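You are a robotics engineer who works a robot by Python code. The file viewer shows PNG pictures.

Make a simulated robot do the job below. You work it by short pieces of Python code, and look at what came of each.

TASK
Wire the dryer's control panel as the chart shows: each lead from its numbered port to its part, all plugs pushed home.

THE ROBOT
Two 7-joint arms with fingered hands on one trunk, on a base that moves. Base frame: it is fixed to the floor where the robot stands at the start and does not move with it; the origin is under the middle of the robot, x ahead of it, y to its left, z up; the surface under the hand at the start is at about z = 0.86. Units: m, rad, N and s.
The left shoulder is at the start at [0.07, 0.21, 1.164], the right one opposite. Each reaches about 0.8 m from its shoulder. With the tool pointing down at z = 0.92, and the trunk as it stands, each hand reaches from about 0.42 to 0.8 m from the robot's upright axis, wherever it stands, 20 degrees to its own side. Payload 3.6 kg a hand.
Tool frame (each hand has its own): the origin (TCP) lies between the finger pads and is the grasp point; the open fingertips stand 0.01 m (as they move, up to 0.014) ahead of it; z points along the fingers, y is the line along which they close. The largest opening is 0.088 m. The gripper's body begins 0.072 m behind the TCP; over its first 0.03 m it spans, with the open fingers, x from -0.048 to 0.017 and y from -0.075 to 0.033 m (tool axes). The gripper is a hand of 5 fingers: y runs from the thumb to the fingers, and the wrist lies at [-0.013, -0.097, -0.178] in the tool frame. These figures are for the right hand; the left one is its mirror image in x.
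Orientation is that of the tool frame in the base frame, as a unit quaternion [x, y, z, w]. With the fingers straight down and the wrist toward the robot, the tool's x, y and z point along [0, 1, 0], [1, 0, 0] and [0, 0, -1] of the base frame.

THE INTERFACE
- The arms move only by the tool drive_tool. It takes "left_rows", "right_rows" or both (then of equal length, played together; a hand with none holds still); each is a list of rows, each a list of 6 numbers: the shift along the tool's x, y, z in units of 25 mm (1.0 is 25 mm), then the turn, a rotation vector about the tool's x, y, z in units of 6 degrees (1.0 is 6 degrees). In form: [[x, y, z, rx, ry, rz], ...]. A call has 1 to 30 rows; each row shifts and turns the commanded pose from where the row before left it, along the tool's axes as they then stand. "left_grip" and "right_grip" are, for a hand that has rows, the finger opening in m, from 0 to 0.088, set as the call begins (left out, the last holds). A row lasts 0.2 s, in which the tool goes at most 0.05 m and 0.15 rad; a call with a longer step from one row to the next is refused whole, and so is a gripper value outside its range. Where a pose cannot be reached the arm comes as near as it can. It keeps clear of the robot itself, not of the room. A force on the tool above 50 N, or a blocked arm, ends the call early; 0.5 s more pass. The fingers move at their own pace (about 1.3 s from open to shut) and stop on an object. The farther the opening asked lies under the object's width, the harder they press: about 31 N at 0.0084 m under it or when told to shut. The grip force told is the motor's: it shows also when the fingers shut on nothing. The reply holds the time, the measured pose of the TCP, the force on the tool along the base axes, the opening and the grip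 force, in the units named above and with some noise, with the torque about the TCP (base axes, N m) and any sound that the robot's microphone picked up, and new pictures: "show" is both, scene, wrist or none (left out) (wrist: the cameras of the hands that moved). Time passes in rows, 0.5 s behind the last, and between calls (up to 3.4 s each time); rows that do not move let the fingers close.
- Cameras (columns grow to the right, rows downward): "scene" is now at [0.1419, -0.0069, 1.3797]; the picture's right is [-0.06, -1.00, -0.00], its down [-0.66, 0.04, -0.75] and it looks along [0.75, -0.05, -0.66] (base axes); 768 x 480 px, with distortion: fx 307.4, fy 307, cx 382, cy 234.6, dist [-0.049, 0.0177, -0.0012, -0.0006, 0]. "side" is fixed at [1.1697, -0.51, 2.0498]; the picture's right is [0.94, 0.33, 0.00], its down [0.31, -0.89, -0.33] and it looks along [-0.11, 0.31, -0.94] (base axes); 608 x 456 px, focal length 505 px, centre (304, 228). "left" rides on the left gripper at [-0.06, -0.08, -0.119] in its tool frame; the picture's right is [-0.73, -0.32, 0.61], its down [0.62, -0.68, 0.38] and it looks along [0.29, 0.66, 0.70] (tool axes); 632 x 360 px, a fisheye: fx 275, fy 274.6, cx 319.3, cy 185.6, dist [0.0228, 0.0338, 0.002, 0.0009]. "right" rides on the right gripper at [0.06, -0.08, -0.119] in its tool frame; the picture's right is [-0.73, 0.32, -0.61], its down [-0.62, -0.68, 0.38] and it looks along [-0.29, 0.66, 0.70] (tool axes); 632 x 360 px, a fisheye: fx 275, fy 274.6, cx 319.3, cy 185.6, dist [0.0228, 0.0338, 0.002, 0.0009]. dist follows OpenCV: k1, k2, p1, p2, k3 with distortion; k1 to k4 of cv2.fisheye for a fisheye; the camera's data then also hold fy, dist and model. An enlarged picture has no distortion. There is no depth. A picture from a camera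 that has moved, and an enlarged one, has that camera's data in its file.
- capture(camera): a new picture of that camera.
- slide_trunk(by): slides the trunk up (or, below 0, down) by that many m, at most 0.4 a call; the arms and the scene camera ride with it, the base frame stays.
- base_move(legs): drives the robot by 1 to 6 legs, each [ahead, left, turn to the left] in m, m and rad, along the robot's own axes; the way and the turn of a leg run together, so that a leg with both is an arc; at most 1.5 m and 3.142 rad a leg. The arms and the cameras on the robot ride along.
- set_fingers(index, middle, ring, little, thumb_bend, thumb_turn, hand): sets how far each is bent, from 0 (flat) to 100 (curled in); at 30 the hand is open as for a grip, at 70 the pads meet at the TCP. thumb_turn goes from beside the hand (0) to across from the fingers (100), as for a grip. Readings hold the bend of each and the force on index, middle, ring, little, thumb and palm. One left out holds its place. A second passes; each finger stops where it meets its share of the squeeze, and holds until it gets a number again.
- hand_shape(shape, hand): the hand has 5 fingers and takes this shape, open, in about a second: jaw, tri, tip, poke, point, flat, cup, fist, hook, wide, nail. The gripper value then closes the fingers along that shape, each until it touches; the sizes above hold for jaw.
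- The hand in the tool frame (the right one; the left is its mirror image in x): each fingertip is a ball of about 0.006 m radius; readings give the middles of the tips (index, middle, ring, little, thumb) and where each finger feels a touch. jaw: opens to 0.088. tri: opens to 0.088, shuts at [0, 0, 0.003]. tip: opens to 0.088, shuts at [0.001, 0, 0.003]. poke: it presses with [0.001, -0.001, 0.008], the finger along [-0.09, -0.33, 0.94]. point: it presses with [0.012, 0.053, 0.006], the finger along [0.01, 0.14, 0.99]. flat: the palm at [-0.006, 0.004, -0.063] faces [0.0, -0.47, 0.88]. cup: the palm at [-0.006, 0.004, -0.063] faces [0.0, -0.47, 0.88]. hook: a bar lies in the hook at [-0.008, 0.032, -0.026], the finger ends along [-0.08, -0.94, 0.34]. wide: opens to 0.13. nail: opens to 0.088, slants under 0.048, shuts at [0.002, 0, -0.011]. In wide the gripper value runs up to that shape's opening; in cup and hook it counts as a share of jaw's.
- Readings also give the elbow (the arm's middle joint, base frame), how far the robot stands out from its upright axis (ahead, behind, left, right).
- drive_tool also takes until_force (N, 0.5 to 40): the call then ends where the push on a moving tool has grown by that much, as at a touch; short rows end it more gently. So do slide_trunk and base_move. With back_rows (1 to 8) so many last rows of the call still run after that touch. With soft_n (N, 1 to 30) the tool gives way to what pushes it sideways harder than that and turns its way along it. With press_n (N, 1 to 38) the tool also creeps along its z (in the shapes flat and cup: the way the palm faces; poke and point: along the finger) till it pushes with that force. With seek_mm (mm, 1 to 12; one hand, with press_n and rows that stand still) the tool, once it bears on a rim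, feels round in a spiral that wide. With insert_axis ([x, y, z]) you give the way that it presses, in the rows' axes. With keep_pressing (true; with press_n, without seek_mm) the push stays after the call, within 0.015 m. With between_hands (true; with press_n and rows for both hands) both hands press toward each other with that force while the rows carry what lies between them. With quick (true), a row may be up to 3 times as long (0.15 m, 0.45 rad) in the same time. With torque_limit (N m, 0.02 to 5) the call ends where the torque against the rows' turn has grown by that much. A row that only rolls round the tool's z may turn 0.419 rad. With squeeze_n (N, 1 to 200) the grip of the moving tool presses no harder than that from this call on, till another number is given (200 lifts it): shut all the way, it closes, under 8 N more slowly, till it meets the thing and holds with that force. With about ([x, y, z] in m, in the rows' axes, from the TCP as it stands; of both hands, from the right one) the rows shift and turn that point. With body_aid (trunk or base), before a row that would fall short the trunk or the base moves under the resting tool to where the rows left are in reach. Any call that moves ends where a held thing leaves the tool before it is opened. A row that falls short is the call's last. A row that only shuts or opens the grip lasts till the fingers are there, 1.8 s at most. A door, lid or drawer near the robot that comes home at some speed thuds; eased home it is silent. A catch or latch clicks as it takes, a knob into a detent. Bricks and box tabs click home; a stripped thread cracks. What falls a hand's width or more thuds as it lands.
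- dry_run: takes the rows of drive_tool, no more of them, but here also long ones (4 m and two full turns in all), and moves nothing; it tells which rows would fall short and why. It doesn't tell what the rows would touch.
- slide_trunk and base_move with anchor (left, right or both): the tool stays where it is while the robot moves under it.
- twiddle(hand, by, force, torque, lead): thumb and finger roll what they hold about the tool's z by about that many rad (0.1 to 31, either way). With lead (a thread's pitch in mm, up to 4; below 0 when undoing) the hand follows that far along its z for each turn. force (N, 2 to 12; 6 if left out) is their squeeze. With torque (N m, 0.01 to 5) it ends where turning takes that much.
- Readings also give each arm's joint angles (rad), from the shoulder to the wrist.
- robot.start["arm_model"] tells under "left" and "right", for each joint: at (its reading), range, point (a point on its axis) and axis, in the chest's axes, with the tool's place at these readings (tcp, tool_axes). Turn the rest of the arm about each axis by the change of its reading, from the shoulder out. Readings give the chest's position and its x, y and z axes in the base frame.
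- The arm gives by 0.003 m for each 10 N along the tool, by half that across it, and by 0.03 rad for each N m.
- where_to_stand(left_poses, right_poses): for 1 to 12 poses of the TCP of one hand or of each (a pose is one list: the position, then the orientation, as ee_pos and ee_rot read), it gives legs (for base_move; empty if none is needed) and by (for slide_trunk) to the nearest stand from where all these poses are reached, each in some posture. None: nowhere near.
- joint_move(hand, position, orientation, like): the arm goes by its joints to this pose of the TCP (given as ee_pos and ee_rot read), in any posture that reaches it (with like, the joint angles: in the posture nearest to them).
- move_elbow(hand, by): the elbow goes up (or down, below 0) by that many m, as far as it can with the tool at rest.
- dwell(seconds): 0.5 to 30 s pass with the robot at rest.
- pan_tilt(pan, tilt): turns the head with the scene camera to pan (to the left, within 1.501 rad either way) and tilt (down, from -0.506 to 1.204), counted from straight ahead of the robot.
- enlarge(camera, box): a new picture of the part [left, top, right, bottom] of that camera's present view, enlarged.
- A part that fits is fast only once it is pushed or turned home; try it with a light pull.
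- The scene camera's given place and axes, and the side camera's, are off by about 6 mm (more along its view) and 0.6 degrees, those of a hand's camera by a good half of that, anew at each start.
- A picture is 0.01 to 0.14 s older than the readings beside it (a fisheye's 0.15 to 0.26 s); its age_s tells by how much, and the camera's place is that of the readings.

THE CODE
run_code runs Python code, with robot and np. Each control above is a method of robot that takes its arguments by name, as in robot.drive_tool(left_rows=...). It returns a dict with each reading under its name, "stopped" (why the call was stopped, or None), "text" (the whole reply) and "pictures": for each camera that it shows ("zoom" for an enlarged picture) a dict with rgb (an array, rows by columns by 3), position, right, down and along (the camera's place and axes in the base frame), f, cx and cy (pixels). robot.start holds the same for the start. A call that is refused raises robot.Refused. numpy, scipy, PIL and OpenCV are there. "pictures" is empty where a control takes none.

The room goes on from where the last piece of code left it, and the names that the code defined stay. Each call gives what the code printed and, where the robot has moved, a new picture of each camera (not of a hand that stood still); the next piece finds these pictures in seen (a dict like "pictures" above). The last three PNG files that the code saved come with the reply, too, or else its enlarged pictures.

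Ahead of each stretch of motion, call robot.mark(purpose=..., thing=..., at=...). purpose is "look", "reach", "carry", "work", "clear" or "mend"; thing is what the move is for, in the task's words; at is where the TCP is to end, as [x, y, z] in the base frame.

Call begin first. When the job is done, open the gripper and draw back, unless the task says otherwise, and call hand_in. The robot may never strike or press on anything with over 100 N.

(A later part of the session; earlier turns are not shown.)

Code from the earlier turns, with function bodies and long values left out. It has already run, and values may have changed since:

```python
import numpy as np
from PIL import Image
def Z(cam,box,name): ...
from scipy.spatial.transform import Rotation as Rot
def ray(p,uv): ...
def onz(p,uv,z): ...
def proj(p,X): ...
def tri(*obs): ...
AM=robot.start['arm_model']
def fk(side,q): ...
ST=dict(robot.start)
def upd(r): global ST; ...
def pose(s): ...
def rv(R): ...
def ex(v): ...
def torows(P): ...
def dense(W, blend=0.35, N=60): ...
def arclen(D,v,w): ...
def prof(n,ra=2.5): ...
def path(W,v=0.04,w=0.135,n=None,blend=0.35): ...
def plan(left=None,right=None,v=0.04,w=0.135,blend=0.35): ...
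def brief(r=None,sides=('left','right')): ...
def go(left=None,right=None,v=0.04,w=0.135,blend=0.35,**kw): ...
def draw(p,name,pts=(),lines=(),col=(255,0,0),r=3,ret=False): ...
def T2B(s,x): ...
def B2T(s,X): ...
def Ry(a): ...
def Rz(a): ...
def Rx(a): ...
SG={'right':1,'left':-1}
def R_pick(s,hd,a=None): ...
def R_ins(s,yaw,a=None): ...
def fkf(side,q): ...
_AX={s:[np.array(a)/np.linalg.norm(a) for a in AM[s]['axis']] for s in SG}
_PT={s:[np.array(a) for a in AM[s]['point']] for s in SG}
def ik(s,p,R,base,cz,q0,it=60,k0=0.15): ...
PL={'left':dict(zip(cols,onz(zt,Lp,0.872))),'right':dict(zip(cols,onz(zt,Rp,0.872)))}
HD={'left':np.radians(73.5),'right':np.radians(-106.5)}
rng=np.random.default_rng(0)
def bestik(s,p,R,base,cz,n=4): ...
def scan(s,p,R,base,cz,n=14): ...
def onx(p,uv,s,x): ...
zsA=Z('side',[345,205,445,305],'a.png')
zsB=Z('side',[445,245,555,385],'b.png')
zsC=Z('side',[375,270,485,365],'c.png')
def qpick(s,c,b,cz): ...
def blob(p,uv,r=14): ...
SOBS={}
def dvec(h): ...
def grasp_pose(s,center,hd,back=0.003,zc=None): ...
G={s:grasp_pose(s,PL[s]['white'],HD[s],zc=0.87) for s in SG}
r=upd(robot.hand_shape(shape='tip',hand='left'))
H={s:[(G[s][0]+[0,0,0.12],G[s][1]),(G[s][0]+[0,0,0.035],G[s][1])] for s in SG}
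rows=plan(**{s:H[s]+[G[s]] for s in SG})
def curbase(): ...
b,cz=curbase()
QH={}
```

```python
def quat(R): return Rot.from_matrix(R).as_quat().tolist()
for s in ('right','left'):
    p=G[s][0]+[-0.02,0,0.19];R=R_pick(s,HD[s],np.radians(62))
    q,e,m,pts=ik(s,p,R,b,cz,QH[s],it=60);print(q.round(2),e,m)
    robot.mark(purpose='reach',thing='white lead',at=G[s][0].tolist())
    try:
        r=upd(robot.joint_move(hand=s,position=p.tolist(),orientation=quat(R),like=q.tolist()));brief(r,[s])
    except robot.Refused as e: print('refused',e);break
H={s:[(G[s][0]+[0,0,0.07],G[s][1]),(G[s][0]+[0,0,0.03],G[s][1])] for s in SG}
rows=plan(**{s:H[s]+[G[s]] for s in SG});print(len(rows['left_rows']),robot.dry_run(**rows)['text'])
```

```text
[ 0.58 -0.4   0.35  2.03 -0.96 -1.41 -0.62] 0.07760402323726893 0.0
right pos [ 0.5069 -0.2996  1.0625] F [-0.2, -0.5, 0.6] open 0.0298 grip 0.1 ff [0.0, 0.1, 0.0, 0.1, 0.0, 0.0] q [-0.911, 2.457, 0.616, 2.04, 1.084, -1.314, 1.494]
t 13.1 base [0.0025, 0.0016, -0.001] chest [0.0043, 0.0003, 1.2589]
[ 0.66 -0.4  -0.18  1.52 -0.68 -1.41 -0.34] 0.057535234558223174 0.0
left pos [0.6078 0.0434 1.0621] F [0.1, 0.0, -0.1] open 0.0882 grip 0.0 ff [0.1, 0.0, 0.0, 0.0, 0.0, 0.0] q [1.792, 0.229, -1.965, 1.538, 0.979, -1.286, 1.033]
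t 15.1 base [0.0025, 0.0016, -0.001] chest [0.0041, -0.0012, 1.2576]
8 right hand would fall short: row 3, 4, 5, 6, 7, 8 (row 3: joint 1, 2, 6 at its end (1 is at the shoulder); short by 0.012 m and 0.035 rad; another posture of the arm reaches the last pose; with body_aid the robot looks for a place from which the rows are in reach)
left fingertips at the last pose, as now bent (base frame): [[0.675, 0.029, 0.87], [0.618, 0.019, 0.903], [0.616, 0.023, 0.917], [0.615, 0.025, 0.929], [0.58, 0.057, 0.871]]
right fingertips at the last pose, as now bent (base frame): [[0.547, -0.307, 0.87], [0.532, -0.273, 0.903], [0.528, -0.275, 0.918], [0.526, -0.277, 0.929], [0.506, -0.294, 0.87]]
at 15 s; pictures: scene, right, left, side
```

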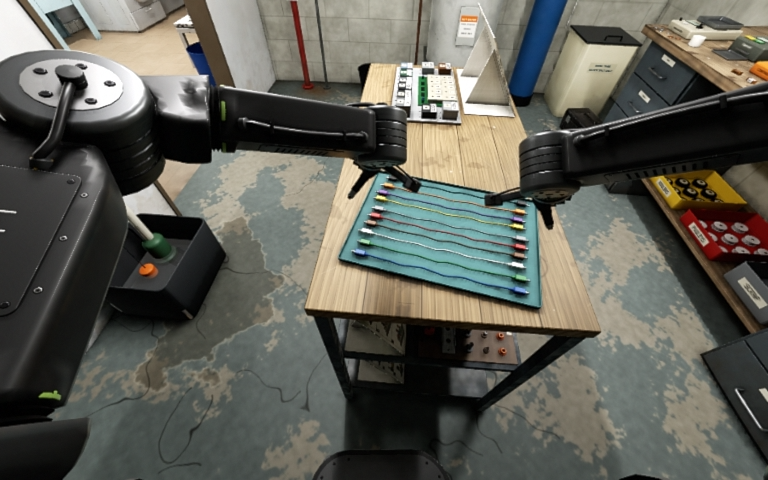

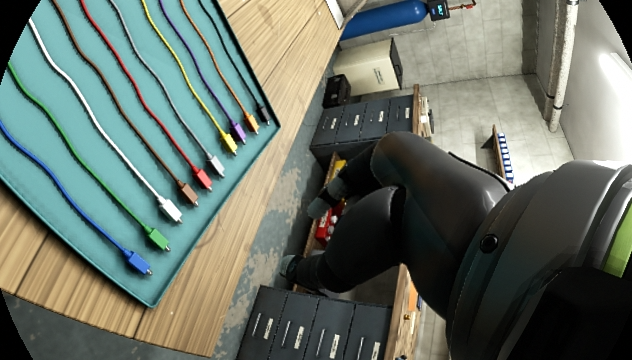

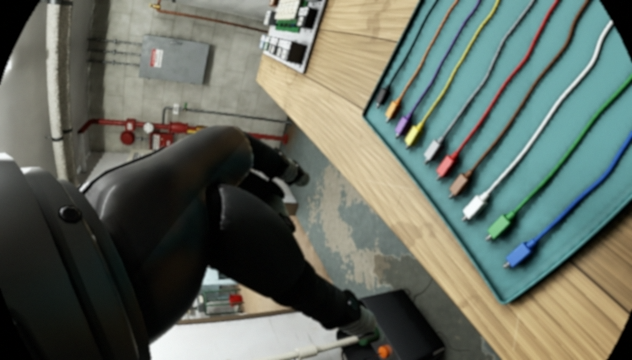

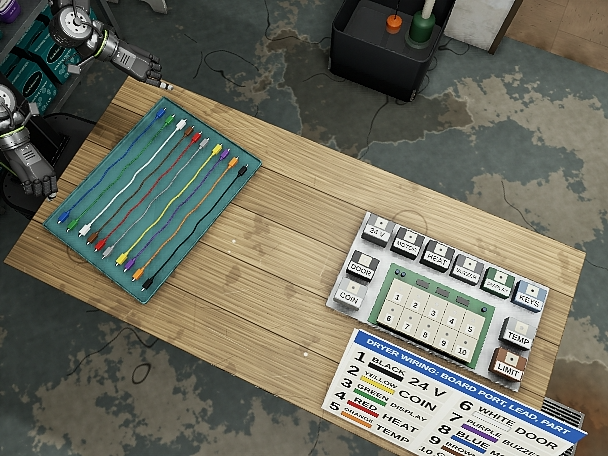

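```python
def skew(a): return np.array([[0,-a[2],a[1]],[a[2],0,-a[0]],[-a[1],a[0],0]])
_K={s:[skew(a) for a in _AX[s]] for s in SG}
def fkb(s,Q):
    m=AM[s];n=len(Q);R=np.tile(np.eye(3),(n,1,1));t=np.zeros((n,3));pts=[];axs=[]
    for i in range(7):
        p=_PT[s][i];K=_K[s][i];th=(Q[:,i]-m['at'][i])[:,None,None]
        pts.append(R@p+t);axs.append(R@_AX[s][i])
        Ri=np.eye(3)+np.sin(th)*K+(1-np.cos(th))*(K@K)
        t=(R@(p-Ri@p)[...,None])[...,0]+t;R=R@Ri
    return R@np.array(m['tcp'])+t,R@np.array(m['tool_axes']).T,np.stack(pts,1),np.stack(axs,1)
def ikall(s,p,R,base,cz,n=300,it=40):
    Rb=Rz(base[2]);o=np.array([base[0],base[1],cz]);pl=Rb.T@(np.array(p)-o);Rl=Rb.T@R
    rg=np.array(AM[s]['range']);Q=rg[:,0]+rng.random((n,7))*(rg[:,1]-rg[:,0])
    for i in range(it):
        t,Rq,pts,axs=fkb(s,Q)
        e=np.c_[pl-t,0.3*Rot.from_matrix(Rl@Rq.transpose(0,2,1)).as_rotvec()]
        J=np.concatenate([np.cross(axs,t[:,None]-pts),0.3*axs],2).transpose(0,2,1)
        dq=(J.transpose(0,2,1)@np.linalg.solve(J@J.transpose(0,2,1)+1e-4*np.eye(6),e[...,None]))[...,0]
        dq*=np.minimum(1,0.5/np.maximum(np.abs(dq).max(1,keepdims=True),1e-9))
        Q=Q+dq
        if i>it//2: Q=(Q+np.pi)%(2*np.pi)-np.pi
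        Q[:,3]=np.clip(Q[:,3],0.05,2.6)
    t,Rq,pts,axs=fkb(s,Q)
    ok=np.linalg.norm(pl-t,axis=1)+0.3*np.linalg.norm(Rot.from_matrix(Rl@Rq.transpose(0,2,1)).as_rotvec(),axis=1)<1e-3
    M=np.minimum(Q-rg[:,0],rg[:,1]-Q).min(1)
    return Q[ok],M[ok],(pts@Rb.T+o)[ok]
def show_ik(s,p,R,base,cz,n=1500,mm=0):
    Q,M,P=ikall(s,p,R,base,cz,n)
    best={}
    for q,m,pt in zip(Q,M,P):
        if m<mm: continue
        k=(q[1]>1.57,abs(q[4])>1.9,round(pt[3][2]/0.05))
        if k not in best or m>best[k][0]: best[k]=(m,q,pt)
    for k in sorted(best): m,q,pt=best[k];print('   elbow',pt[3].round(2),'m %.2f'%m,q.round(2))
for s in SG:
    print(s,'pick');show_ik(s,*G[s],b,cz)
    print(s,'hover .07');show_ik(s,G[s][0]+[0,0,0.07],G[s][1],b,cz)
    print(s,'lifted upright');show_ik(s,G[s][0]+[0,-0.05*-SG[s],0.15],R_ins(s,np.radians(-16)),b,cz)
```

```text
right pick
   elbow [ 0.18 -0.17  0.97] m 0.10 [ 0.27 -0.11 -0.06  1.46 -1.03 -1.32  0.1 ]
   elbow [ 0.18 -0.15  0.98] m 0.19 [ 0.27 -0.21  0.05  1.46 -1.13 -1.22  0.05]
   elbow [ 0.37 -0.28  1.24] m 0.00 [ 1.57  0.29 -2.57  1.46  0.93 -1.41  1.56]
   elbow [ 0.18 -0.2   0.97] m 0.01 [ 0.28 -0.02 -0.17  1.46  2.2   1.4  -2.99]
   elbow [ 0.37 -0.28  1.24] m 0.00 [ 1.57  0.29 -2.56  1.46 -2.21  1.41 -1.59]
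right hover .07
   elbow [ 0.19 -0.13  0.99] m 0.12 [ 0.31 -0.28  0.09  1.65 -1.14 -1.29 -0.17]
   elbow [ 0.19 -0.11  0.99] m 0.06 [ 0.32 -0.34  0.16  1.65  1.95  1.23  2.94]
right lifted upright
   elbow [ 0.14 -0.39  1.02] m 0.22 [ 0.17  0.64  0.03  2.    0.88 -1.19  0.8 ]
   elbow [ 0.14 -0.44  1.07] m 0.41 [ 0.19  0.86 -0.14  2.    0.94 -1.    0.96]
   elbow [ 0.14 -0.46  1.1 ] m 0.52 [ 0.23  0.99 -0.27  2.    0.97 -0.89  1.05]
   elbow [ 0.15 -0.49  1.17] m 0.52 [ 0.57  1.25 -0.79  2.    0.97 -0.63  1.31]
   elbow [ 0.16 -0.5   1.22] m 0.52 [ 1.18  1.33 -1.49  2.    0.9  -0.48  1.52]
   elbow [ 0.18 -0.5   1.26] m 0.52 [ 1.66  1.3  -2.04  2.    0.8  -0.39  1.72]
   elbow [ 0.18 -0.49  1.28] m 0.28 [ 1.86  1.27 -2.29  2.    0.7  -0.34  1.87]
   elbow [ 0.35 -0.14  1.36] m 0.11 [ 1.98 -0.27  2.44  2.   -0.82 -1.3  -1.46]
   elbow [ 0.35 -0.17  1.38] m 0.04 [ 2.05 -0.19  2.53  2.   -0.86 -1.22 -1.54]
   elbow [ 0.14 -0.39  1.02] m 0.21 [ 0.17  0.63  0.04  2.   -2.27  1.2  -2.35]
   elbow [ 0.14 -0.44  1.07] m 0.43 [ 0.19  0.89 -0.17  2.   -2.19  0.98 -2.16]
   elbow [ 0.14 -0.47  1.12] m 0.52 [ 0.29  1.08 -0.39  2.   -2.16  0.81 -2.01]
   elbow [ 0.15 -0.49  1.17] m 0.52 [ 0.57  1.25 -0.79  2.   -2.17  0.63 -1.83]
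   elbow [ 0.16 -0.5   1.22] m 0.52 [ 1.18  1.33 -1.5   2.   -2.24  0.48 -1.62]
   elbow [ 0.18 -0.5   1.26] m 0.52 [ 1.64  1.31 -2.02  2.   -2.34  0.39 -1.43]
   elbow [ 0.18 -0.49  1.28] m 0.28 [ 1.86  1.26 -2.29  2.   -2.45  0.34 -1.27]
   elbow [ 0.35 -0.15  1.36] m 0.11 [ 1.99 -0.26  2.46  2.    2.31  1.29  1.66]
   elbow [ 0.35 -0.16  1.38] m 0.05 [ 2.03 -0.2   2.51  2.    2.29  1.23  1.61]
   elbow [ 0.21 -0.48  1.32] m 0.19 [-0.97  2.04  0.42  2.    0.17 -0.24  2.55]
   elbow [ 0.24 -0.44  1.37] m 0.22 [-0.84  2.27  0.15  2.   -0.6  -0.3  -2.78]
   elbow [ 0.24 -0.43  1.38] m 0.27 [-0.84  2.3   0.13  2.   -0.65 -0.32 -2.71]
   elbow [ 0.2  -0.48  1.31] m 0.11 [-1.04  1.98  0.54  2.   -2.74  0.26 -0.87]
   elbow [ 0.24 -0.44  1.37] m 0.29 [-0.84  2.26  0.16  2.    2.57  0.3   0.32]
   elbow [ 0.24 -0.44  1.38] m 0.28 [-0.84  2.28  0.14  2.    2.52  0.31  0.39]
left pick
   elbow [0.27 0.13 1.05] m 0.19 [ 0.68 -0.21 -0.77  0.85 -0.7  -1.23  0.34]
   elbow [0.34 0.16 1.12] m 0.08 [ 1.13 -0.09 -1.82  0.85  0.27 -1.33  0.84]
   elbow [0.35 0.13 1.17] m 0.20 [ 1.33 -0.2  -2.33  0.85  0.74 -1.21  1.06]
   elbow [0.35 0.13 1.18] m 0.17 [ 1.35 -0.22 -2.39  0.85  0.8  -1.19  1.08]
   elbow [0.27 0.13 1.04] m 0.19 [ 0.68 -0.22 -0.76  0.85  2.44  1.22 -2.8 ]
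   elbow [0.35 0.13 1.17] m 0.20 [ 1.33 -0.2  -2.32  0.85 -2.41  1.21 -2.09]
   elbow [0.35 0.13 1.18] m 0.19 [ 1.35 -0.21 -2.38  0.85 -2.36  1.2  -2.07]
left hover .07
   elbow [0.26 0.11 1.04] m 0.12 [ 0.61 -0.28 -0.53  1.1  -0.83 -1.3   0.05]
   elbow [0.37 0.16 1.22] m 0.08 [ 1.51 -0.1  -2.22  1.1   0.76 -1.33  1.03]
   elbow [0.37 0.14 1.24] m 0.16 [ 1.58 -0.17 -2.39  1.1   0.91 -1.25  1.1 ]
   elbow [0.28 0.14 1.05] m 0.02 [ 0.7  -0.18 -0.74  1.1   2.51  1.39 -2.98]
   elbow [0.37 0.16 1.22] m 0.08 [ 1.5  -0.1  -2.22  1.1  -2.38  1.34 -2.12]
   elbow [0.37 0.14 1.24] m 0.16 [ 1.59 -0.18 -2.4   1.1  -2.22  1.25 -2.03]
left lifted upright
   elbow [0.31 0.25 1.07] m 0.30 [ 0.83  0.19 -0.54  1.27  0.99 -1.12  0.41]
   elbow [0.33 0.31 1.12] m 0.57 [ 1.04  0.39 -1.01  1.27  1.3  -0.84  0.56]
   elbow [0.34 0.32 1.17] m 0.78 [ 1.25  0.46 -1.39  1.27  1.55 -0.63  0.61]
   elbow [0.35 0.33 1.2 ] m 0.87 [ 1.35  0.47 -1.57  1.27  1.69 -0.53  0.6 ]
   elbow [0.36 0.32 1.23] m 0.80 [ 1.47  0.46 -1.77  1.27  1.88 -0.43  0.55]
   elbow [0.37 0.29 1.3 ] m 0.22 [ 1.77  0.31 -2.35  1.27  0.06  0.21  2.78]
   elbow [0.31 0.26 1.07] m 0.28 [ 0.83  0.2  -0.56  1.27 -2.14  1.11 -2.72]
   elbow [0.33 0.3  1.11] m 0.40 [ 0.98  0.35 -0.9   1.27 -1.91  0.91 -2.61]
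   elbow [0.36 0.32 1.23] m 0.76 [ 1.49  0.46 -1.8   1.27  1.91 -0.41  0.54]
   elbow [0.36 0.3  1.28] m 0.32 [ 1.68  0.38 -2.15  1.27  2.54 -0.25  0.15]
   elbow [0.37 0.26 1.33] m 0.00 [ 1.86  0.2  -2.56  1.27 -2.35 -0.27 -0.91]
at 15 s; pictures: none, as the robot has not moved
```

```python
def pickstand(c,D,dh=0):
    m=(PL['left'][c]+PL['right'][c])/2;h=np.radians(-16.5+dh)
    return (m[0]-D*np.cos(h),m[1]-D*np.sin(h),h)
for D,cz_ in[(0.54,1.38),(0.58,1.34),(0.62,1.28)]:
    bb=pickstand('white',D);print('=====',np.round(bb,3),cz_)
    s='right'
    print(s,'pick');show_ik(s,*G[s],bb,cz_,n=1000)
    print(s,'hover .07');show_ik(s,G[s][0]+[0,0,0.07],G[s][1],bb,cz_,n=1000)
```

```text
===== [ 0.06   0.025 -0.288] 1.38
right pick
   elbow [ 0.2  -0.19  1.1 ] m 0.28 [ 0.34 -0.12 -0.42  0.93 -1.06 -1.13  0.54]
   elbow [ 0.23 -0.25  1.13] m 0.06 [ 0.55  0.1  -1.06  0.93 -0.51 -1.35  0.78]
   elbow [ 0.32 -0.26  1.22] m 0.09 [ 1.1   0.02 -2.37  0.93  0.61 -1.32  1.38]
   elbow [ 0.33 -0.25  1.23] m 0.12 [ 1.13 -0.01 -2.45  0.93  0.68 -1.3   1.42]
   elbow [ 0.2  -0.18  1.1 ] m 0.27 [ 0.34 -0.13 -0.4   0.93  2.06  1.12 -2.61]
   elbow [ 0.23 -0.25  1.13] m 0.06 [ 0.55  0.11 -1.07  0.93  2.65  1.36 -2.36]
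   elbow [ 0.32 -0.26  1.22] m 0.08 [ 1.09  0.03 -2.33  0.93 -2.56  1.33 -1.77]
   elbow [ 0.33 -0.25  1.23] m 0.11 [ 1.12  0.   -2.43  0.93 -2.47  1.3  -1.73]
right hover .07
   elbow [ 0.18 -0.18  1.1 ] m 0.19 [ 0.26 -0.14 -0.35  1.27 -1.03 -1.23  0.25]
   elbow [ 0.35 -0.27  1.3 ] m 0.04 [ 1.39  0.03 -2.53  1.27  0.82 -1.37  1.5 ]
   elbow [ 0.18 -0.19  1.1 ] m 0.14 [ 0.28 -0.09 -0.43  1.27  2.18  1.28 -2.85]
   elbow [ 0.35 -0.28  1.3 ] m 0.01 [ 1.37  0.06 -2.47  1.27 -2.37  1.4  -1.67]
===== [ 0.021  0.036 -0.288] 1.34
right pick
   elbow [ 0.19 -0.18  1.08] m 0.26 [ 0.45 -0.14 -0.39  0.91 -1.01 -1.14  0.44]
   elbow [ 0.27 -0.27  1.17] m 0.03 [ 1.03  0.13 -1.91  0.91  0.3  -1.38  1.1 ]
   elbow [ 0.3  -0.25  1.21] m 0.15 [ 1.21  0.   -2.41  0.91  0.73 -1.27  1.31]
   elbow [ 0.19 -0.18  1.08] m 0.26 [ 0.45 -0.13 -0.4   0.91  2.14  1.15 -2.7 ]
   elbow [ 0.27 -0.27  1.17] m 0.03 [ 1.03  0.13 -1.92  0.91 -2.83  1.38 -2.04]
   elbow [ 0.3  -0.24  1.21] m 0.15 [ 1.22  0.   -2.42  0.91 -2.41  1.27 -1.83]
right hover .07
   elbow [ 0.18 -0.15  1.07] m 0.19 [ 0.38 -0.21 -0.24  1.22 -1.05 -1.21  0.14]
   elbow [ 0.18 -0.14  1.08] m 0.13 [ 0.37 -0.27 -0.16  1.22 -1.12 -1.15  0.11]
   elbow [ 0.31 -0.28  1.27] m 0.02 [ 1.41  0.11 -2.36  1.22  0.75 -1.4   1.31]
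   elbow [ 0.32 -0.26  1.29] m 0.07 [ 1.47  0.04 -2.49  1.22  0.87 -1.33  1.38]
   elbow [ 0.18 -0.19  1.07] m 0.09 [ 0.42 -0.08 -0.43  1.22  2.26  1.32 -2.92]
   elbow [ 0.18 -0.2   1.08] m 0.06 [ 0.44 -0.04 -0.5   1.22  2.32  1.36 -2.88]
   elbow [ 0.31 -0.28  1.27] m 0.02 [ 1.42  0.1  -2.37  1.22 -2.38  1.39 -1.82]
   elbow [ 0.32 -0.27  1.29] m 0.08 [ 1.47  0.05 -2.48  1.22 -2.29  1.34 -1.77]
===== [-0.017  0.048 -0.288] 1.28
right pick
   elbow [ 0.18 -0.17  1.04] m 0.23 [ 0.56 -0.16 -0.33  0.93 -0.96 -1.19  0.29]
   elbow [ 0.21 -0.25  1.08] m 0.01 [ 0.8   0.11 -1.08  0.93 -0.3  -1.41  0.61]
   elbow [ 0.26 -0.26  1.17] m 0.09 [ 1.27  0.08 -2.17  0.93  0.63 -1.33  1.11]
   elbow [ 0.27 -0.24  1.19] m 0.15 [ 1.34  0.02 -2.37  0.93  0.8  -1.26  1.19]
   elbow [ 0.18 -0.18  1.04] m 0.18 [ 0.58 -0.11 -0.44  0.93  2.28  1.23 -2.81]
   elbow [ 0.26 -0.26  1.17] m 0.08 [ 1.26  0.09 -2.15  0.93 -2.53  1.33 -2.04]
   elbow [ 0.28 -0.24  1.19] m 0.16 [ 1.35  0.01 -2.39  0.93 -2.32  1.25 -1.94]
right hover .07
   elbow [ 0.18 -0.15  1.04] m 0.16 [ 0.53 -0.24 -0.19  1.19 -1.02 -1.25  0.03]
   elbow [ 0.28 -0.26  1.26] m 0.11 [ 1.58  0.06 -2.44  1.18  0.93 -1.31  1.22]
   elbow [ 0.18 -0.2   1.04] m 0.01 [ 0.6  -0.06 -0.48  1.19  2.38  1.41 -2.99]
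   elbow [ 0.28 -0.26  1.26] m 0.11 [ 1.59  0.05 -2.45  1.19 -2.2   1.3  -1.91]
at 15 s; pictures: none, as the robot has not moved
```

```python
for a_ in (45,48):
  A=np.radians(a_)
  for D,cz_ in[(0.53,1.40),(0.6,1.33)]:
    bb=pickstand('white',D);print('=====',a_,np.round(bb,3),cz_)
    s='right';g=grasp_pose(s,PL[s]['white'],HD[s],zc=0.87)
    print(s,'pick');Q,M,P=ikall(s,*g,bb,cz_,1000)
    for dz in(0,0.05):
        Q,M,P=ikall(s,g[0]+[0,0,dz],g[1],bb,cz_,1000);k=(np.abs(Q[:,4])<1.9)&(Q[:,1]<1.57)&(Q[:,2]<0.5)&(Q[:,2]>-2.6)
        o=np.argsort(Q[k,2]);print(dz,'q4',Q[k,3].mean().round(2),[(round(float(q[2]),1),round(float(m),2)) for q,m in zip(Q[k][o][::max(1,k.sum()//12)],M[k][o][::max(1,k.sum()//12)])])
A=np.radians(45)
bp=(1.44,0.40,np.radians(-95.5))
for cz_ in(1.3,1.4):
    print(cz_,'left port 8');show_ik('left',[1.379,-0.26,0.92],R_ins('left',bp[2]),bp,cz_,600)
    print(cz_,'right 24V');show_ik('right',[1.209,-0.066,0.94],R_ins('right',bp[2]),bp,cz_,600)
```

```text
===== 45 [ 0.069  0.022 -0.288] 1.4
right pick
0 q4 0.96 [(-2.6, -0.03), (-2.3, 0.15), (-2.1, -2.06), (-1.8, 0.06), (-1.5, 0.05), (-1.2, 0.09), (-1.0, 0.12), (-0.8, 0.18), (-0.6, 0.26), (-0.4, 0.28), (-0.1, 0.13), (0.2, 0.01), (0.5, -0.12)]
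0.05 q4 1.22 [(-2.6, -0.02), (-2.3, -1.97), (-2.0, -0.06), (-1.8, -0.09), (-1.5, -0.1), (-1.3, -0.08), (-1.1, -0.05), (-0.9, 0.02), (-0.7, 0.1), (-0.4, -2.14), (-0.1, -2.34), (0.2, -0.08), (0.5, -2.69)]
===== 45 [ 0.002  0.042 -0.288] 1.33
right pick
0 q4 0.91 [(-2.6, -0.03), (-2.3, 0.21), (-2.1, 0.15), (-1.8, 0.1), (-1.7, 0.09), (-1.4, 0.08), (-1.1, -2.07), (-0.7, 0.17), (-0.5, 0.24), (-0.3, 0.23), (-0.0, 0.12), (0.2, 0.03), (0.4, -0.08)]
0.05 q4 1.13 [(-2.6, -2.12), (-2.2, 0.09), (-2.0, 0.02), (-1.7, -1.91), (-1.5, -0.06), (-1.2, -1.93), (-0.9, -0.02), (-0.7, 0.04), (-0.5, 0.12), (-0.3, 0.23), (0.0, 0.05), (0.3, -0.1), (0.5, -0.19)]
===== 48 [ 0.069  0.022 -0.288] 1.4
right pick
0 q4 1.01 [(-2.6, -2.18), (-2.3, 0.16), (-1.9, 0.09), (-1.8, 0.08), (-1.4, 0.08), (-1.2, 0.1), (-1.0, 0.14), (-0.9, 0.18), (-0.7, 0.25), (-0.5, 0.32), (-0.2, 0.22), (0.1, 0.07), (0.5, -2.68)]
0.05 q4 1.26 [(-2.6, -0.03), (-2.3, 0.07), (-2.1, -0.01), (-1.8, -0.06), (-1.4, -1.86), (-1.2, -0.05), (-1.0, -0.01), (-0.8, 0.05), (-0.6, 0.14), (-0.3, 0.27), (-0.0, 0.08), (0.2, -0.05), (0.4, -0.19)]
===== 48 [ 0.002  0.042 -0.288] 1.33
right pick
0 q4 0.96 [(-2.6, -0.02), (-2.3, -2.12), (-2.1, 0.18), (-1.8, 0.13), (-1.6, 0.1), (-1.3, 0.09), (-1.0, 0.11), (-0.8, 0.15), (-0.6, 0.22), (-0.4, -2.28), (0.0, 0.09), (0.3, -0.01), (0.5, -2.68)]
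0.05 q4 1.17 [(-2.6, -0.01), (-2.2, 0.12), (-1.8, -1.91), (-1.5, -0.04), (-1.3, -0.05), (-1.1, -0.04), (-0.9, -0.01), (-0.7, 0.03), (-0.5, 0.12), (-0.3, 0.21), (-0.1, 0.13), (0.2, -0.05), (0.5, -0.18)]
1.3 left port 8
   elbow [1.67 0.06 1.12] m 0.64 [ 0.89  0.24 -1.09  0.85  1.35 -0.43  0.47]
   elbow [1.68 0.04 1.16] m 0.69 [ 1.08  0.28 -1.57  0.85  1.79 -0.23  0.47]
   elbow [1.66 0.02 1.2 ] m 0.50 [ 1.28  0.24 -2.06  0.85  0.19  0.09  2.5 ]
   elbow [1.64 0.01 1.23] m 0.14 [ 1.39  0.14 -2.43  0.85  1.3   0.21  1.72]
   elbow [1.66 0.08 1.1 ] m 0.27 [ 0.81  0.18 -0.85  0.85 -1.94  0.52 -2.73]
   elbow [1.68 0.04 1.17] m 0.68 [ 1.12  0.28 -1.67  0.85  1.94 -0.19  0.41]
   elbow [1.67 0.03 1.18] m 0.63 [ 1.18  0.27 -1.81  0.85  2.23 -0.14  0.24]
   elbow [1.52 0.04 1.23] m 0.02 [ 1.42 -0.38  2.53  0.85  2.34  0.75  2.02]
1.3 right 24V
   elbow [1.11 0.33 1.02] m 0.35 [ 0.01  0.38  0.04  1.79  1.05 -1.07  0.23]
   elbow [1.03 0.33 1.07] m 0.67 [ 0.06  0.72 -0.29  1.79  1.19 -0.74  0.43]
   elbow [1.01 0.33 1.08] m 0.72 [ 0.09  0.79 -0.37  1.79  1.22 -0.67  0.47]
   elbow [0.95 0.28 1.17] m 0.72 [ 0.6   1.11 -1.16  1.79  1.26 -0.24  0.8 ]
   elbow [0.95 0.26 1.2 ] m 0.72 [ 0.83  1.13 -1.45  1.79  1.13 -0.14  1.01]
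   elbow [0.95 0.24 1.23] m 0.68 [ 1.13  1.12 -1.84  1.79 -0.07 -0.05  2.32]
   elbow [0.96 0.19 1.28] m 0.15 [ 1.55  0.99 -2.42  1.79  1.87  0.26  0.58]
   elbow [1.09 0.33 1.02] m 0.13 [ 0.01  0.45 -0.02  1.8  -2.06  1.   -2.87]
   elbow [1.02 0.33 1.07] m 0.30 [ 0.06  0.73 -0.3   1.8  -1.94  0.73 -2.71]
   elbow [1.   0.32 1.09] m 0.37 [ 0.13  0.85 -0.46  1.8  -1.9   0.6  -2.63]
   elbow [0.95 0.26 1.21] m 0.72 [ 0.91  1.14 -1.55  1.79 -2.12  0.11 -2.  ]
   elbow [0.95 0.23 1.24] m 0.57 [ 1.25  1.1  -1.99  1.79  2.29  0.08  0.  ]
1.4 left port 8
1.4 right 24V
   elbow [1.09 0.33 1.12] m 0.68 [ 0.03  0.46 -0.19  1.46  1.28 -0.74 -0.03]
   elbow [1.02 0.3  1.17] m 1.02 [ 0.2   0.76 -0.67  1.46  1.57 -0.4   0.07]
   elbow [1.   0.28 1.2 ] m 1.05 [ 0.36  0.86 -0.96  1.46  1.79 -0.24  0.01]
   elbow [0.98 0.24 1.25] m 1.05 [ 0.71  0.94 -1.51  1.46  0.3   0.08  1.75]
   elbow [0.98 0.21 1.28] m 0.67 [ 0.96  0.92 -1.89  1.46  1.28  0.21  0.94]
   elbow [1.22 0.3  1.1 ] m 0.20 [ 0.09 -0.05  0.42  1.47 -2.28  1.21  2.81]
   elbow [0.99 0.27 1.21] m 0.95 [ 0.42  0.89 -1.07  1.46  1.91 -0.19 -0.06]
   elbow [0.98 0.22 1.26] m 0.81 [ 0.87  0.93 -1.75  1.46 -2.05 -0.15 -2.07]
at 15 s; pictures: none, as the robot has not moved
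```

```python
A=np.radians(45)
def wrap(a): return (a+np.pi)%(2*np.pi)-np.pi
def legs_to(way,start=None):
    cur=np.array(ST['robot x, y, heading'] if start is None else start,float);L=[]
    for w in way:
        d=Rz(cur[2])[:2,:2].T@(np.array(w[:2])-cur[:2]);th=wrap(w[2]-cur[2])
        if abs(th)>1e-6:
            V=np.array([[np.sin(th),-(1-np.cos(th))],[1-np.cos(th),np.sin(th)]])/th;d=np.linalg.solve(V,d)
        L.append([float(d[0]),float(d[1]),float(th)]);cur=np.array(w,float)
    return L
PICS=[]
def keep(tag,cams=('scene','left','right')):
    d={c:robot.capture(camera=c)['pictures'][c] for c in cams};PICS.append((tag,d,dict(ST)));return d
G={s:grasp_pose(s,PL[s]['white'],HD[s],zc=0.87) for s in SG}
bb=pickstand('white',0.56);print(bb)
robot.mark(purpose='reach',thing='white lead',at=G['right'][0].tolist())
r=upd(robot.base_move(legs=legs_to([bb])));brief(r)
r=upd(robot.slide_trunk(by=0.11));brief(r)
b,cz=curbase()
for s in SG:
    print(s);show_ik(s,G[s][0]+[0,0,0.09],R_pick(s,HD[s],np.radians(62)),b,cz,800)
rows=plan(left=[(G['left'][0]+[0,0,0.09],R_pick('left',HD['left'],np.radians(62))),G['left']]);print(robot.dry_run(**rows)['text'])
```

```text
(np.float64(0.04036374953806543), np.float64(0.03069620395747677), np.float64(-0.2879793265790644))
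left pos [ 0.6324 -0.1007  1.0629] F [0.2, 0.0, 0.5] open 0.0882 grip 0.0 ff [0.0, 0.0, 0.1, 0.1, 0.0, 0.0] q [1.794, 0.23, -1.965, 1.541, 0.979, -1.288, 1.035]
right pos [ 0.4402 -0.4009  1.0611] F [-0.7, 0.7, -0.9] open 0.0298 grip 0.1 ff [0.0, 0.0, 0.0, 0.0, 0.1, 0.0] q [-0.909, 2.457, 0.616, 2.04, 1.086, -1.316, 1.492]
t 16.6 base [0.0416, 0.0257, -0.287] chest [0.0421, 0.0269, 1.2586]
left pos [ 0.6325 -0.1008  1.1728] F [-0.4, -0.6, 0.7] open 0.0882 grip 0.1 ff [0.0, 0.0, 0.0, 0.0, 0.0, 0.0] q [1.792, 0.232, -1.963, 1.545, 0.979, -1.29, 1.035]
right pos [ 0.4412 -0.4019  1.1711] F [-0.1, -0.7, -0.2] open 0.0298 grip 0.1 ff [0.0, 0.1, 0.0, 0.0, 0.0, 0.1] q [-0.909, 2.457, 0.616, 2.04, 1.086, -1.316, 1.491]
t 18.8 base [0.0416, 0.0258, -0.285] chest [0.0435, 0.0264, 1.3673]
right
   elbow [ 0.17 -0.16  1.09] m 0.20 [ 0.26 -0.2  -0.12  1.52 -0.67 -1.19  0.  ]
   elbow [ 0.24 -0.38  1.22] m 0.00 [ 1.03  0.51 -1.6   1.52  0.31 -1.41  1.11]
   elbow [ 0.27 -0.38  1.27] m 0.09 [ 1.27  0.47 -1.95  1.52  0.49 -1.32  1.32]
   elbow [ 0.31 -0.36  1.32] m 0.22 [ 1.48  0.35 -2.28  1.52  0.67 -1.19  1.53]
   elbow [ 0.31 -0.35  1.33] m 0.24 [ 1.5   0.33 -2.32  1.52  0.69 -1.18  1.56]
   elbow [ 0.17 -0.23  1.09] m 0.08 [ 0.32  0.03 -0.37  1.52  2.65  1.33 -2.92]
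   elbow [ 0.27 -0.38  1.27] m 0.08 [ 1.26  0.47 -1.93  1.52 -2.66  1.33 -1.83]
   elbow [ 0.3  -0.36  1.32] m 0.22 [ 1.48  0.35 -2.28  1.52 -2.48  1.2  -1.61]
   elbow [ 0.31 -0.35  1.33] m 0.24 [ 1.51  0.33 -2.32  1.52 -2.45  1.17 -1.58]
left
   elbow [0.25 0.12 1.08] m 0.22 [ 0.26 -0.19 -0.12  1.52 -0.65 -1.19 -0.  ]
   elbow [0.43 0.26 1.22] m 0.01 [ 1.04  0.52 -1.6   1.52  0.31 -1.4   1.11]
   elbow [0.46 0.25 1.27] m 0.09 [ 1.26  0.48 -1.93  1.52  0.48 -1.32  1.31]
   elbow [0.47 0.21 1.32] m 0.22 [ 1.48  0.36 -2.28  1.52  0.66 -1.19  1.52]
   elbow [0.47 0.21 1.33] m 0.24 [ 1.51  0.34 -2.32  1.52  0.68 -1.17  1.55]
   elbow [0.29 0.18 1.09] m 0.08 [ 0.32  0.05 -0.39  1.52  2.68  1.33 -2.91]
   elbow [0.46 0.25 1.27] m 0.09 [ 1.27  0.48 -1.94  1.52 -2.66  1.32 -1.83]
   elbow [0.47 0.22 1.32] m 0.21 [ 1.47  0.37 -2.25  1.52 -2.5   1.2  -1.63]
   elbow [0.47 0.21 1.33] m 0.24 [ 1.51  0.34 -2.32  1.52 -2.46  1.17 -1.59]
every row is in reach
left fingertips at the last pose, as now bent (base frame): [[0.678, 0.03, 0.87], [0.621, 0.022, 0.904], [0.62, 0.027, 0.919], [0.619, 0.03, 0.93], [0.583, 0.057, 0.87]]
at 19 s; pictures: scene, right, left, side
```

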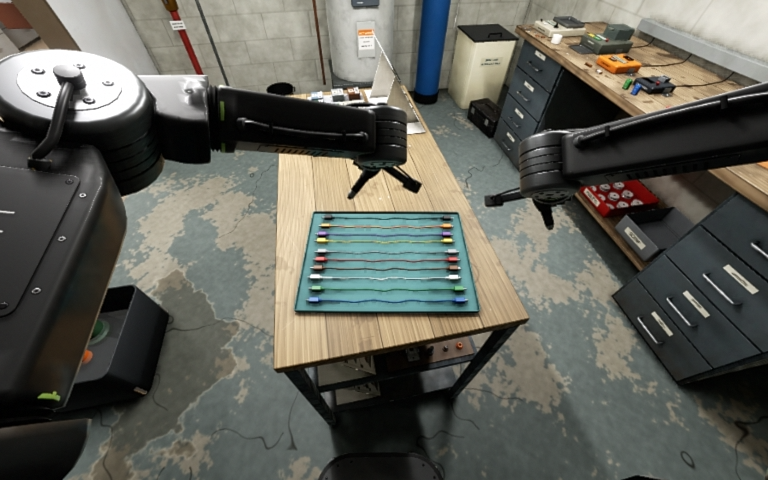

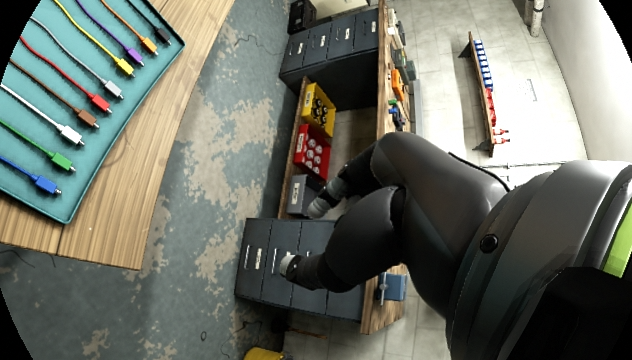

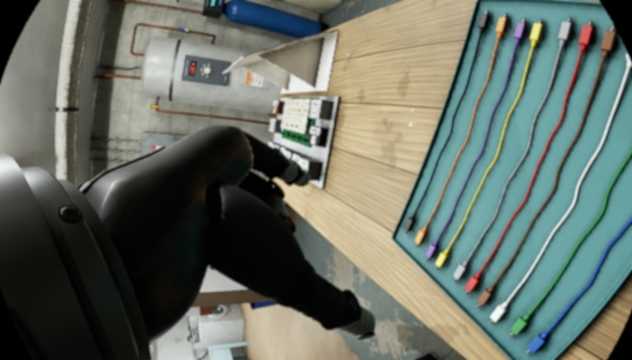

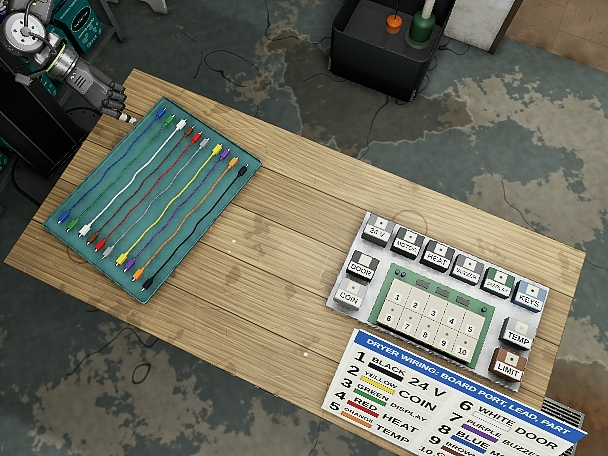

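```python
K1=keep('square high')
def jpath(s,q):
    b,cz=curbase();Rb=Rz(b[2]);o=np.array([b[0],b[1],cz]);q0=np.array(ST[s+'_joint angles'])
    for t in np.linspace(0,1,7):
        p,R,pts,ax=fkf(s,q0+(np.array(q)-q0)*t);print('   ',(Rb@p+o).round(2),'elbow',(Rb@pts[3]+o).round(2),'wr',(Rb@pts[5]+o).round(2))
jpath('right',[1.5,0.33,-2.32,1.52,0.69,-1.18,1.56]);print();jpath('right',[0.26,-0.2,-0.12,1.52,-0.67,-1.19,0])
```

```text
[ 0.44 -0.4   1.18] elbow [ 0.2  -0.43  1.5 ] wr [ 0.4  -0.29  1.34]
    [ 0.33 -0.58  1.19] elbow [ 0.07 -0.47  1.49] wr [ 0.33 -0.46  1.35]
    [ 0.23 -0.62  1.09] elbow [-0.01 -0.49  1.41] wr [ 0.25 -0.53  1.27]
    [ 0.24 -0.53  0.96] elbow [ 0.   -0.49  1.3 ] wr [ 0.26 -0.49  1.16]
    [ 0.33 -0.4   0.89] elbow [ 0.09 -0.47  1.23] wr [ 0.33 -0.38  1.09]
    [ 0.42 -0.3   0.89] elbow [ 0.21 -0.42  1.25] wr [ 0.4  -0.26  1.09]
    [ 0.52 -0.3   0.96] elbow [ 0.31 -0.35  1.33] wr [ 0.45 -0.2   1.12]

    [ 0.44 -0.4   1.18] elbow [ 0.2  -0.43  1.5 ] wr [ 0.4  -0.29  1.34]
    [ 0.4  -0.56  1.22] elbow [ 0.08 -0.49  1.46] wr [ 0.35 -0.43  1.36]
    [ 0.31 -0.67  1.19] elbow [-0.01 -0.5   1.36] wr [ 0.28 -0.52  1.32]
    [ 0.26 -0.69  1.09] elbow [-0.04 -0.46  1.24] wr [ 0.24 -0.54  1.23]
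    [ 0.28 -0.62  0.97] elbow [-0.01 -0.38  1.13] wr [ 0.26 -0.49  1.12]
    [ 0.39 -0.48  0.91] elbow [ 0.07 -0.28  1.07] wr [ 0.35 -0.37  1.07]
    [ 0.53 -0.3   0.96] elbow [ 0.17 -0.16  1.09] wr [ 0.45 -0.2   1.13]
at 19 s; pictures: none, as the robot has not moved
```

```python
s='right';b,cz=curbase()
p=G[s][0]+[0.01,0,0.13];R=R_pick(s,HD[s],np.radians(68))
Q,M,P=ikall(s,p,R,b,cz,1000)
k=(Q[:,1]<1.5)&(Q[:,2]<-1.5)&(np.abs(Q[:,4])<1.9)
i=np.argmax(np.where(k,M,-9));q=Q[i];print(q.round(2),M[i]);jpath(s,q)
assert M[i]>0.15
r=upd(robot.joint_move(hand=s,position=p.tolist(),orientation=quat(R),like=q.tolist()));brief(r,[s])
H={'left':[(G['left'][0]+[0,0,0.10],R_pick('left',HD['left'],np.radians(62))),(G['left'][0]+[0,0,0.03],G['left'][1])],
   'right':[(G['right'][0]+[0,0,0.07],R_pick('right',HD['right'],np.radians(57))),(G['right'][0]+[0,0,0.03],G['right'][1])]}
rows=plan(**H);d1=robot.dry_run(**rows)['text'];print(d1)
rows=plan(**{s:H[s]+[G[s]] for s in SG});print(robot.dry_run(**rows)['text'])
```

```text
[ 1.59  0.42 -2.26  1.61  0.73 -1.12  1.52] 0.28997774331991266
    [ 0.44 -0.4   1.18] elbow [ 0.2  -0.43  1.5 ] wr [ 0.4  -0.29  1.34]
    [ 0.34 -0.58  1.2 ] elbow [ 0.07 -0.47  1.5 ] wr [ 0.33 -0.45  1.36]
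    [ 0.25 -0.62  1.11] elbow [-0.01 -0.49  1.42] wr [ 0.25 -0.52  1.29]
    [ 0.27 -0.54  0.99] elbow [ 0.   -0.49  1.32] wr [ 0.26 -0.5   1.19]
    [ 0.36 -0.41  0.93] elbow [ 0.09 -0.48  1.25] wr [ 0.34 -0.4   1.13]
    [ 0.45 -0.31  0.94] elbow [ 0.21 -0.44  1.27] wr [ 0.41 -0.28  1.14]
    [ 0.54 -0.3   1.  ] elbow [ 0.3  -0.38  1.36] wr [ 0.46 -0.22  1.17]
right pos [ 0.5364 -0.2986  1.0038] F [0.0, -0.1, -0.3] open 0.0298 grip 0.0 ff [0.0, 0.1, 0.0, 0.1, 0.0, 0.0] q [1.581, 0.447, -2.232, 1.627, 0.714, -1.15, 1.508]
t 22.9 base [0.0416, 0.0258, -0.285] chest [0.0438, 0.0269, 1.3673]
every row is in reach
left fingertips at the last pose, as now bent (base frame): [[0.676, 0.029, 0.901], [0.619, 0.022, 0.935], [0.617, 0.027, 0.949], [0.617, 0.03, 0.961], [0.58, 0.057, 0.901]]
right fingertips at the last pose, as now bent (base frame): [[0.547, -0.309, 0.898], [0.531, -0.277, 0.934], [0.527, -0.281, 0.949], [0.525, -0.284, 0.959], [0.506, -0.296, 0.898]]
every row is in reach
left fingertips at the last pose, as now bent (base frame): [[0.675, 0.029, 0.87], [0.619, 0.022, 0.905], [0.617, 0.027, 0.919], [0.617, 0.03, 0.931], [0.58, 0.057, 0.871]]
right fingertips at the last pose, as now bent (base frame): [[0.547, -0.309, 0.868], [0.531, -0.277, 0.903], [0.527, -0.281, 0.918], [0.525, -0.284, 0.929], [0.506, -0.297, 0.868]]
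at 23 s; pictures: scene, right, side
```

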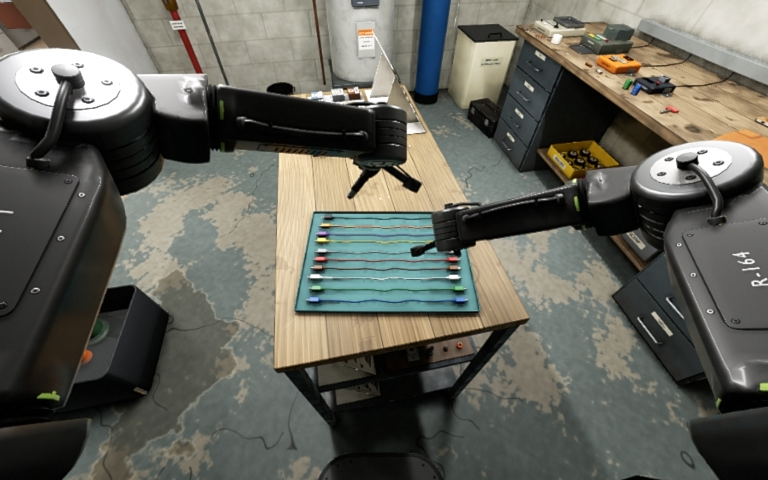

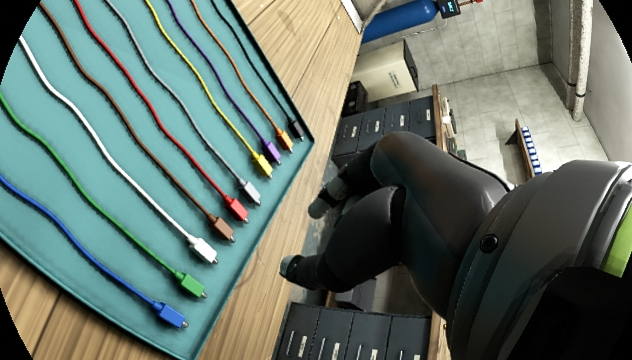

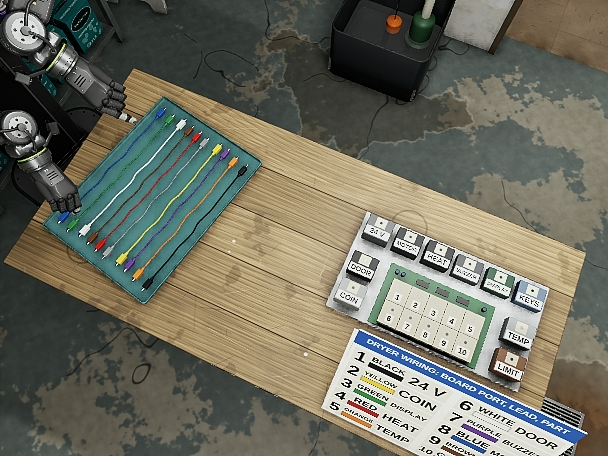

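```python
def ZC(cam,X,half,name=None):
    p=robot.capture(camera=cam)['pictures'][cam];u=proj(p,X);h,w=p['rgb'].shape[:2]
    u=np.clip(u,[half,half],[w-half,h-half])
    z=robot.enlarge(camera=cam,box=[int(u[0]-half),int(u[1]-half),int(u[0]+half),int(u[1]+half)])['pictures']['zoom']
    z['cam']=cam;z['st']=dict(ST)
    if name: Image.fromarray(z['rgb']).save(name)
    return z
K2=keep('right mid')
cR1=ZC('right',PL['right']['brown'],100);cL1=ZC('left',PL['left']['brown'],90)
cS1=ZC('scene',PL['left']['brown'],45);cS2=ZC('scene',PL['right']['white'],45)
robot.mark(purpose='reach',thing='white lead',at=G['right'][0].tolist())
r=go(**H,left_grip=0.021,right_grip=0.021);brief(r)
print(ST['left_fingertips'],ST['right_fingertips'])
hR=ZC('right',G['right'][0]+[0,0,0.01],85,'a.png');hL=ZC('left',G['left'][0]+[0,0,0.01],85,'b.png')
hS=[ZC('side',G[s][0]+[0,0,0.015],38) for s in('left','right')]
Image.fromarray(np.hstack([h['rgb'] for h in hS])).save('c.png')
```

```text
left pos [0.6274 0.042  0.902 ] F [-1.0, 0.1, 0.2] open 0.0232 grip 0.0 ff [0.1, 0.0, 0.0, 0.0, 0.1, 0.0] q [1.251, 0.136, -2.299, 1.162, 0.609, -1.344, 1.4]
right pos [ 0.5287 -0.3     0.9009] F [-0.4, -0.4, 0.9] open 0.018 grip 0.0 ff [0.0, 0.0, 0.1, 0.0, 0.0, 0.1] q [1.222, 0.154, -2.241, 1.143, 0.578, -1.358, 1.36]
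t 26.2 base [0.0416, 0.0258, -0.285] chest [0.0421, 0.0286, 1.3665]
[[0.0001, 0.017, 0.0031], [0.0068, -0.003, -0.0397], [0.0205, -0.0057, -0.0467], [0.0298, -0.0074, -0.0529], [-0.0004, -0.0174, 0.0026]] [[0.0003, 0.0164, 0.0041], [-0.0066, -0.0031, -0.0398], [-0.0212, -0.0061, -0.0465], [-0.0313, -0.0066, -0.0529], [-0.0008, -0.017, 0.003]]
at 26 s; pictures: scene, right, left, side, a.png, b.png, c.png
```

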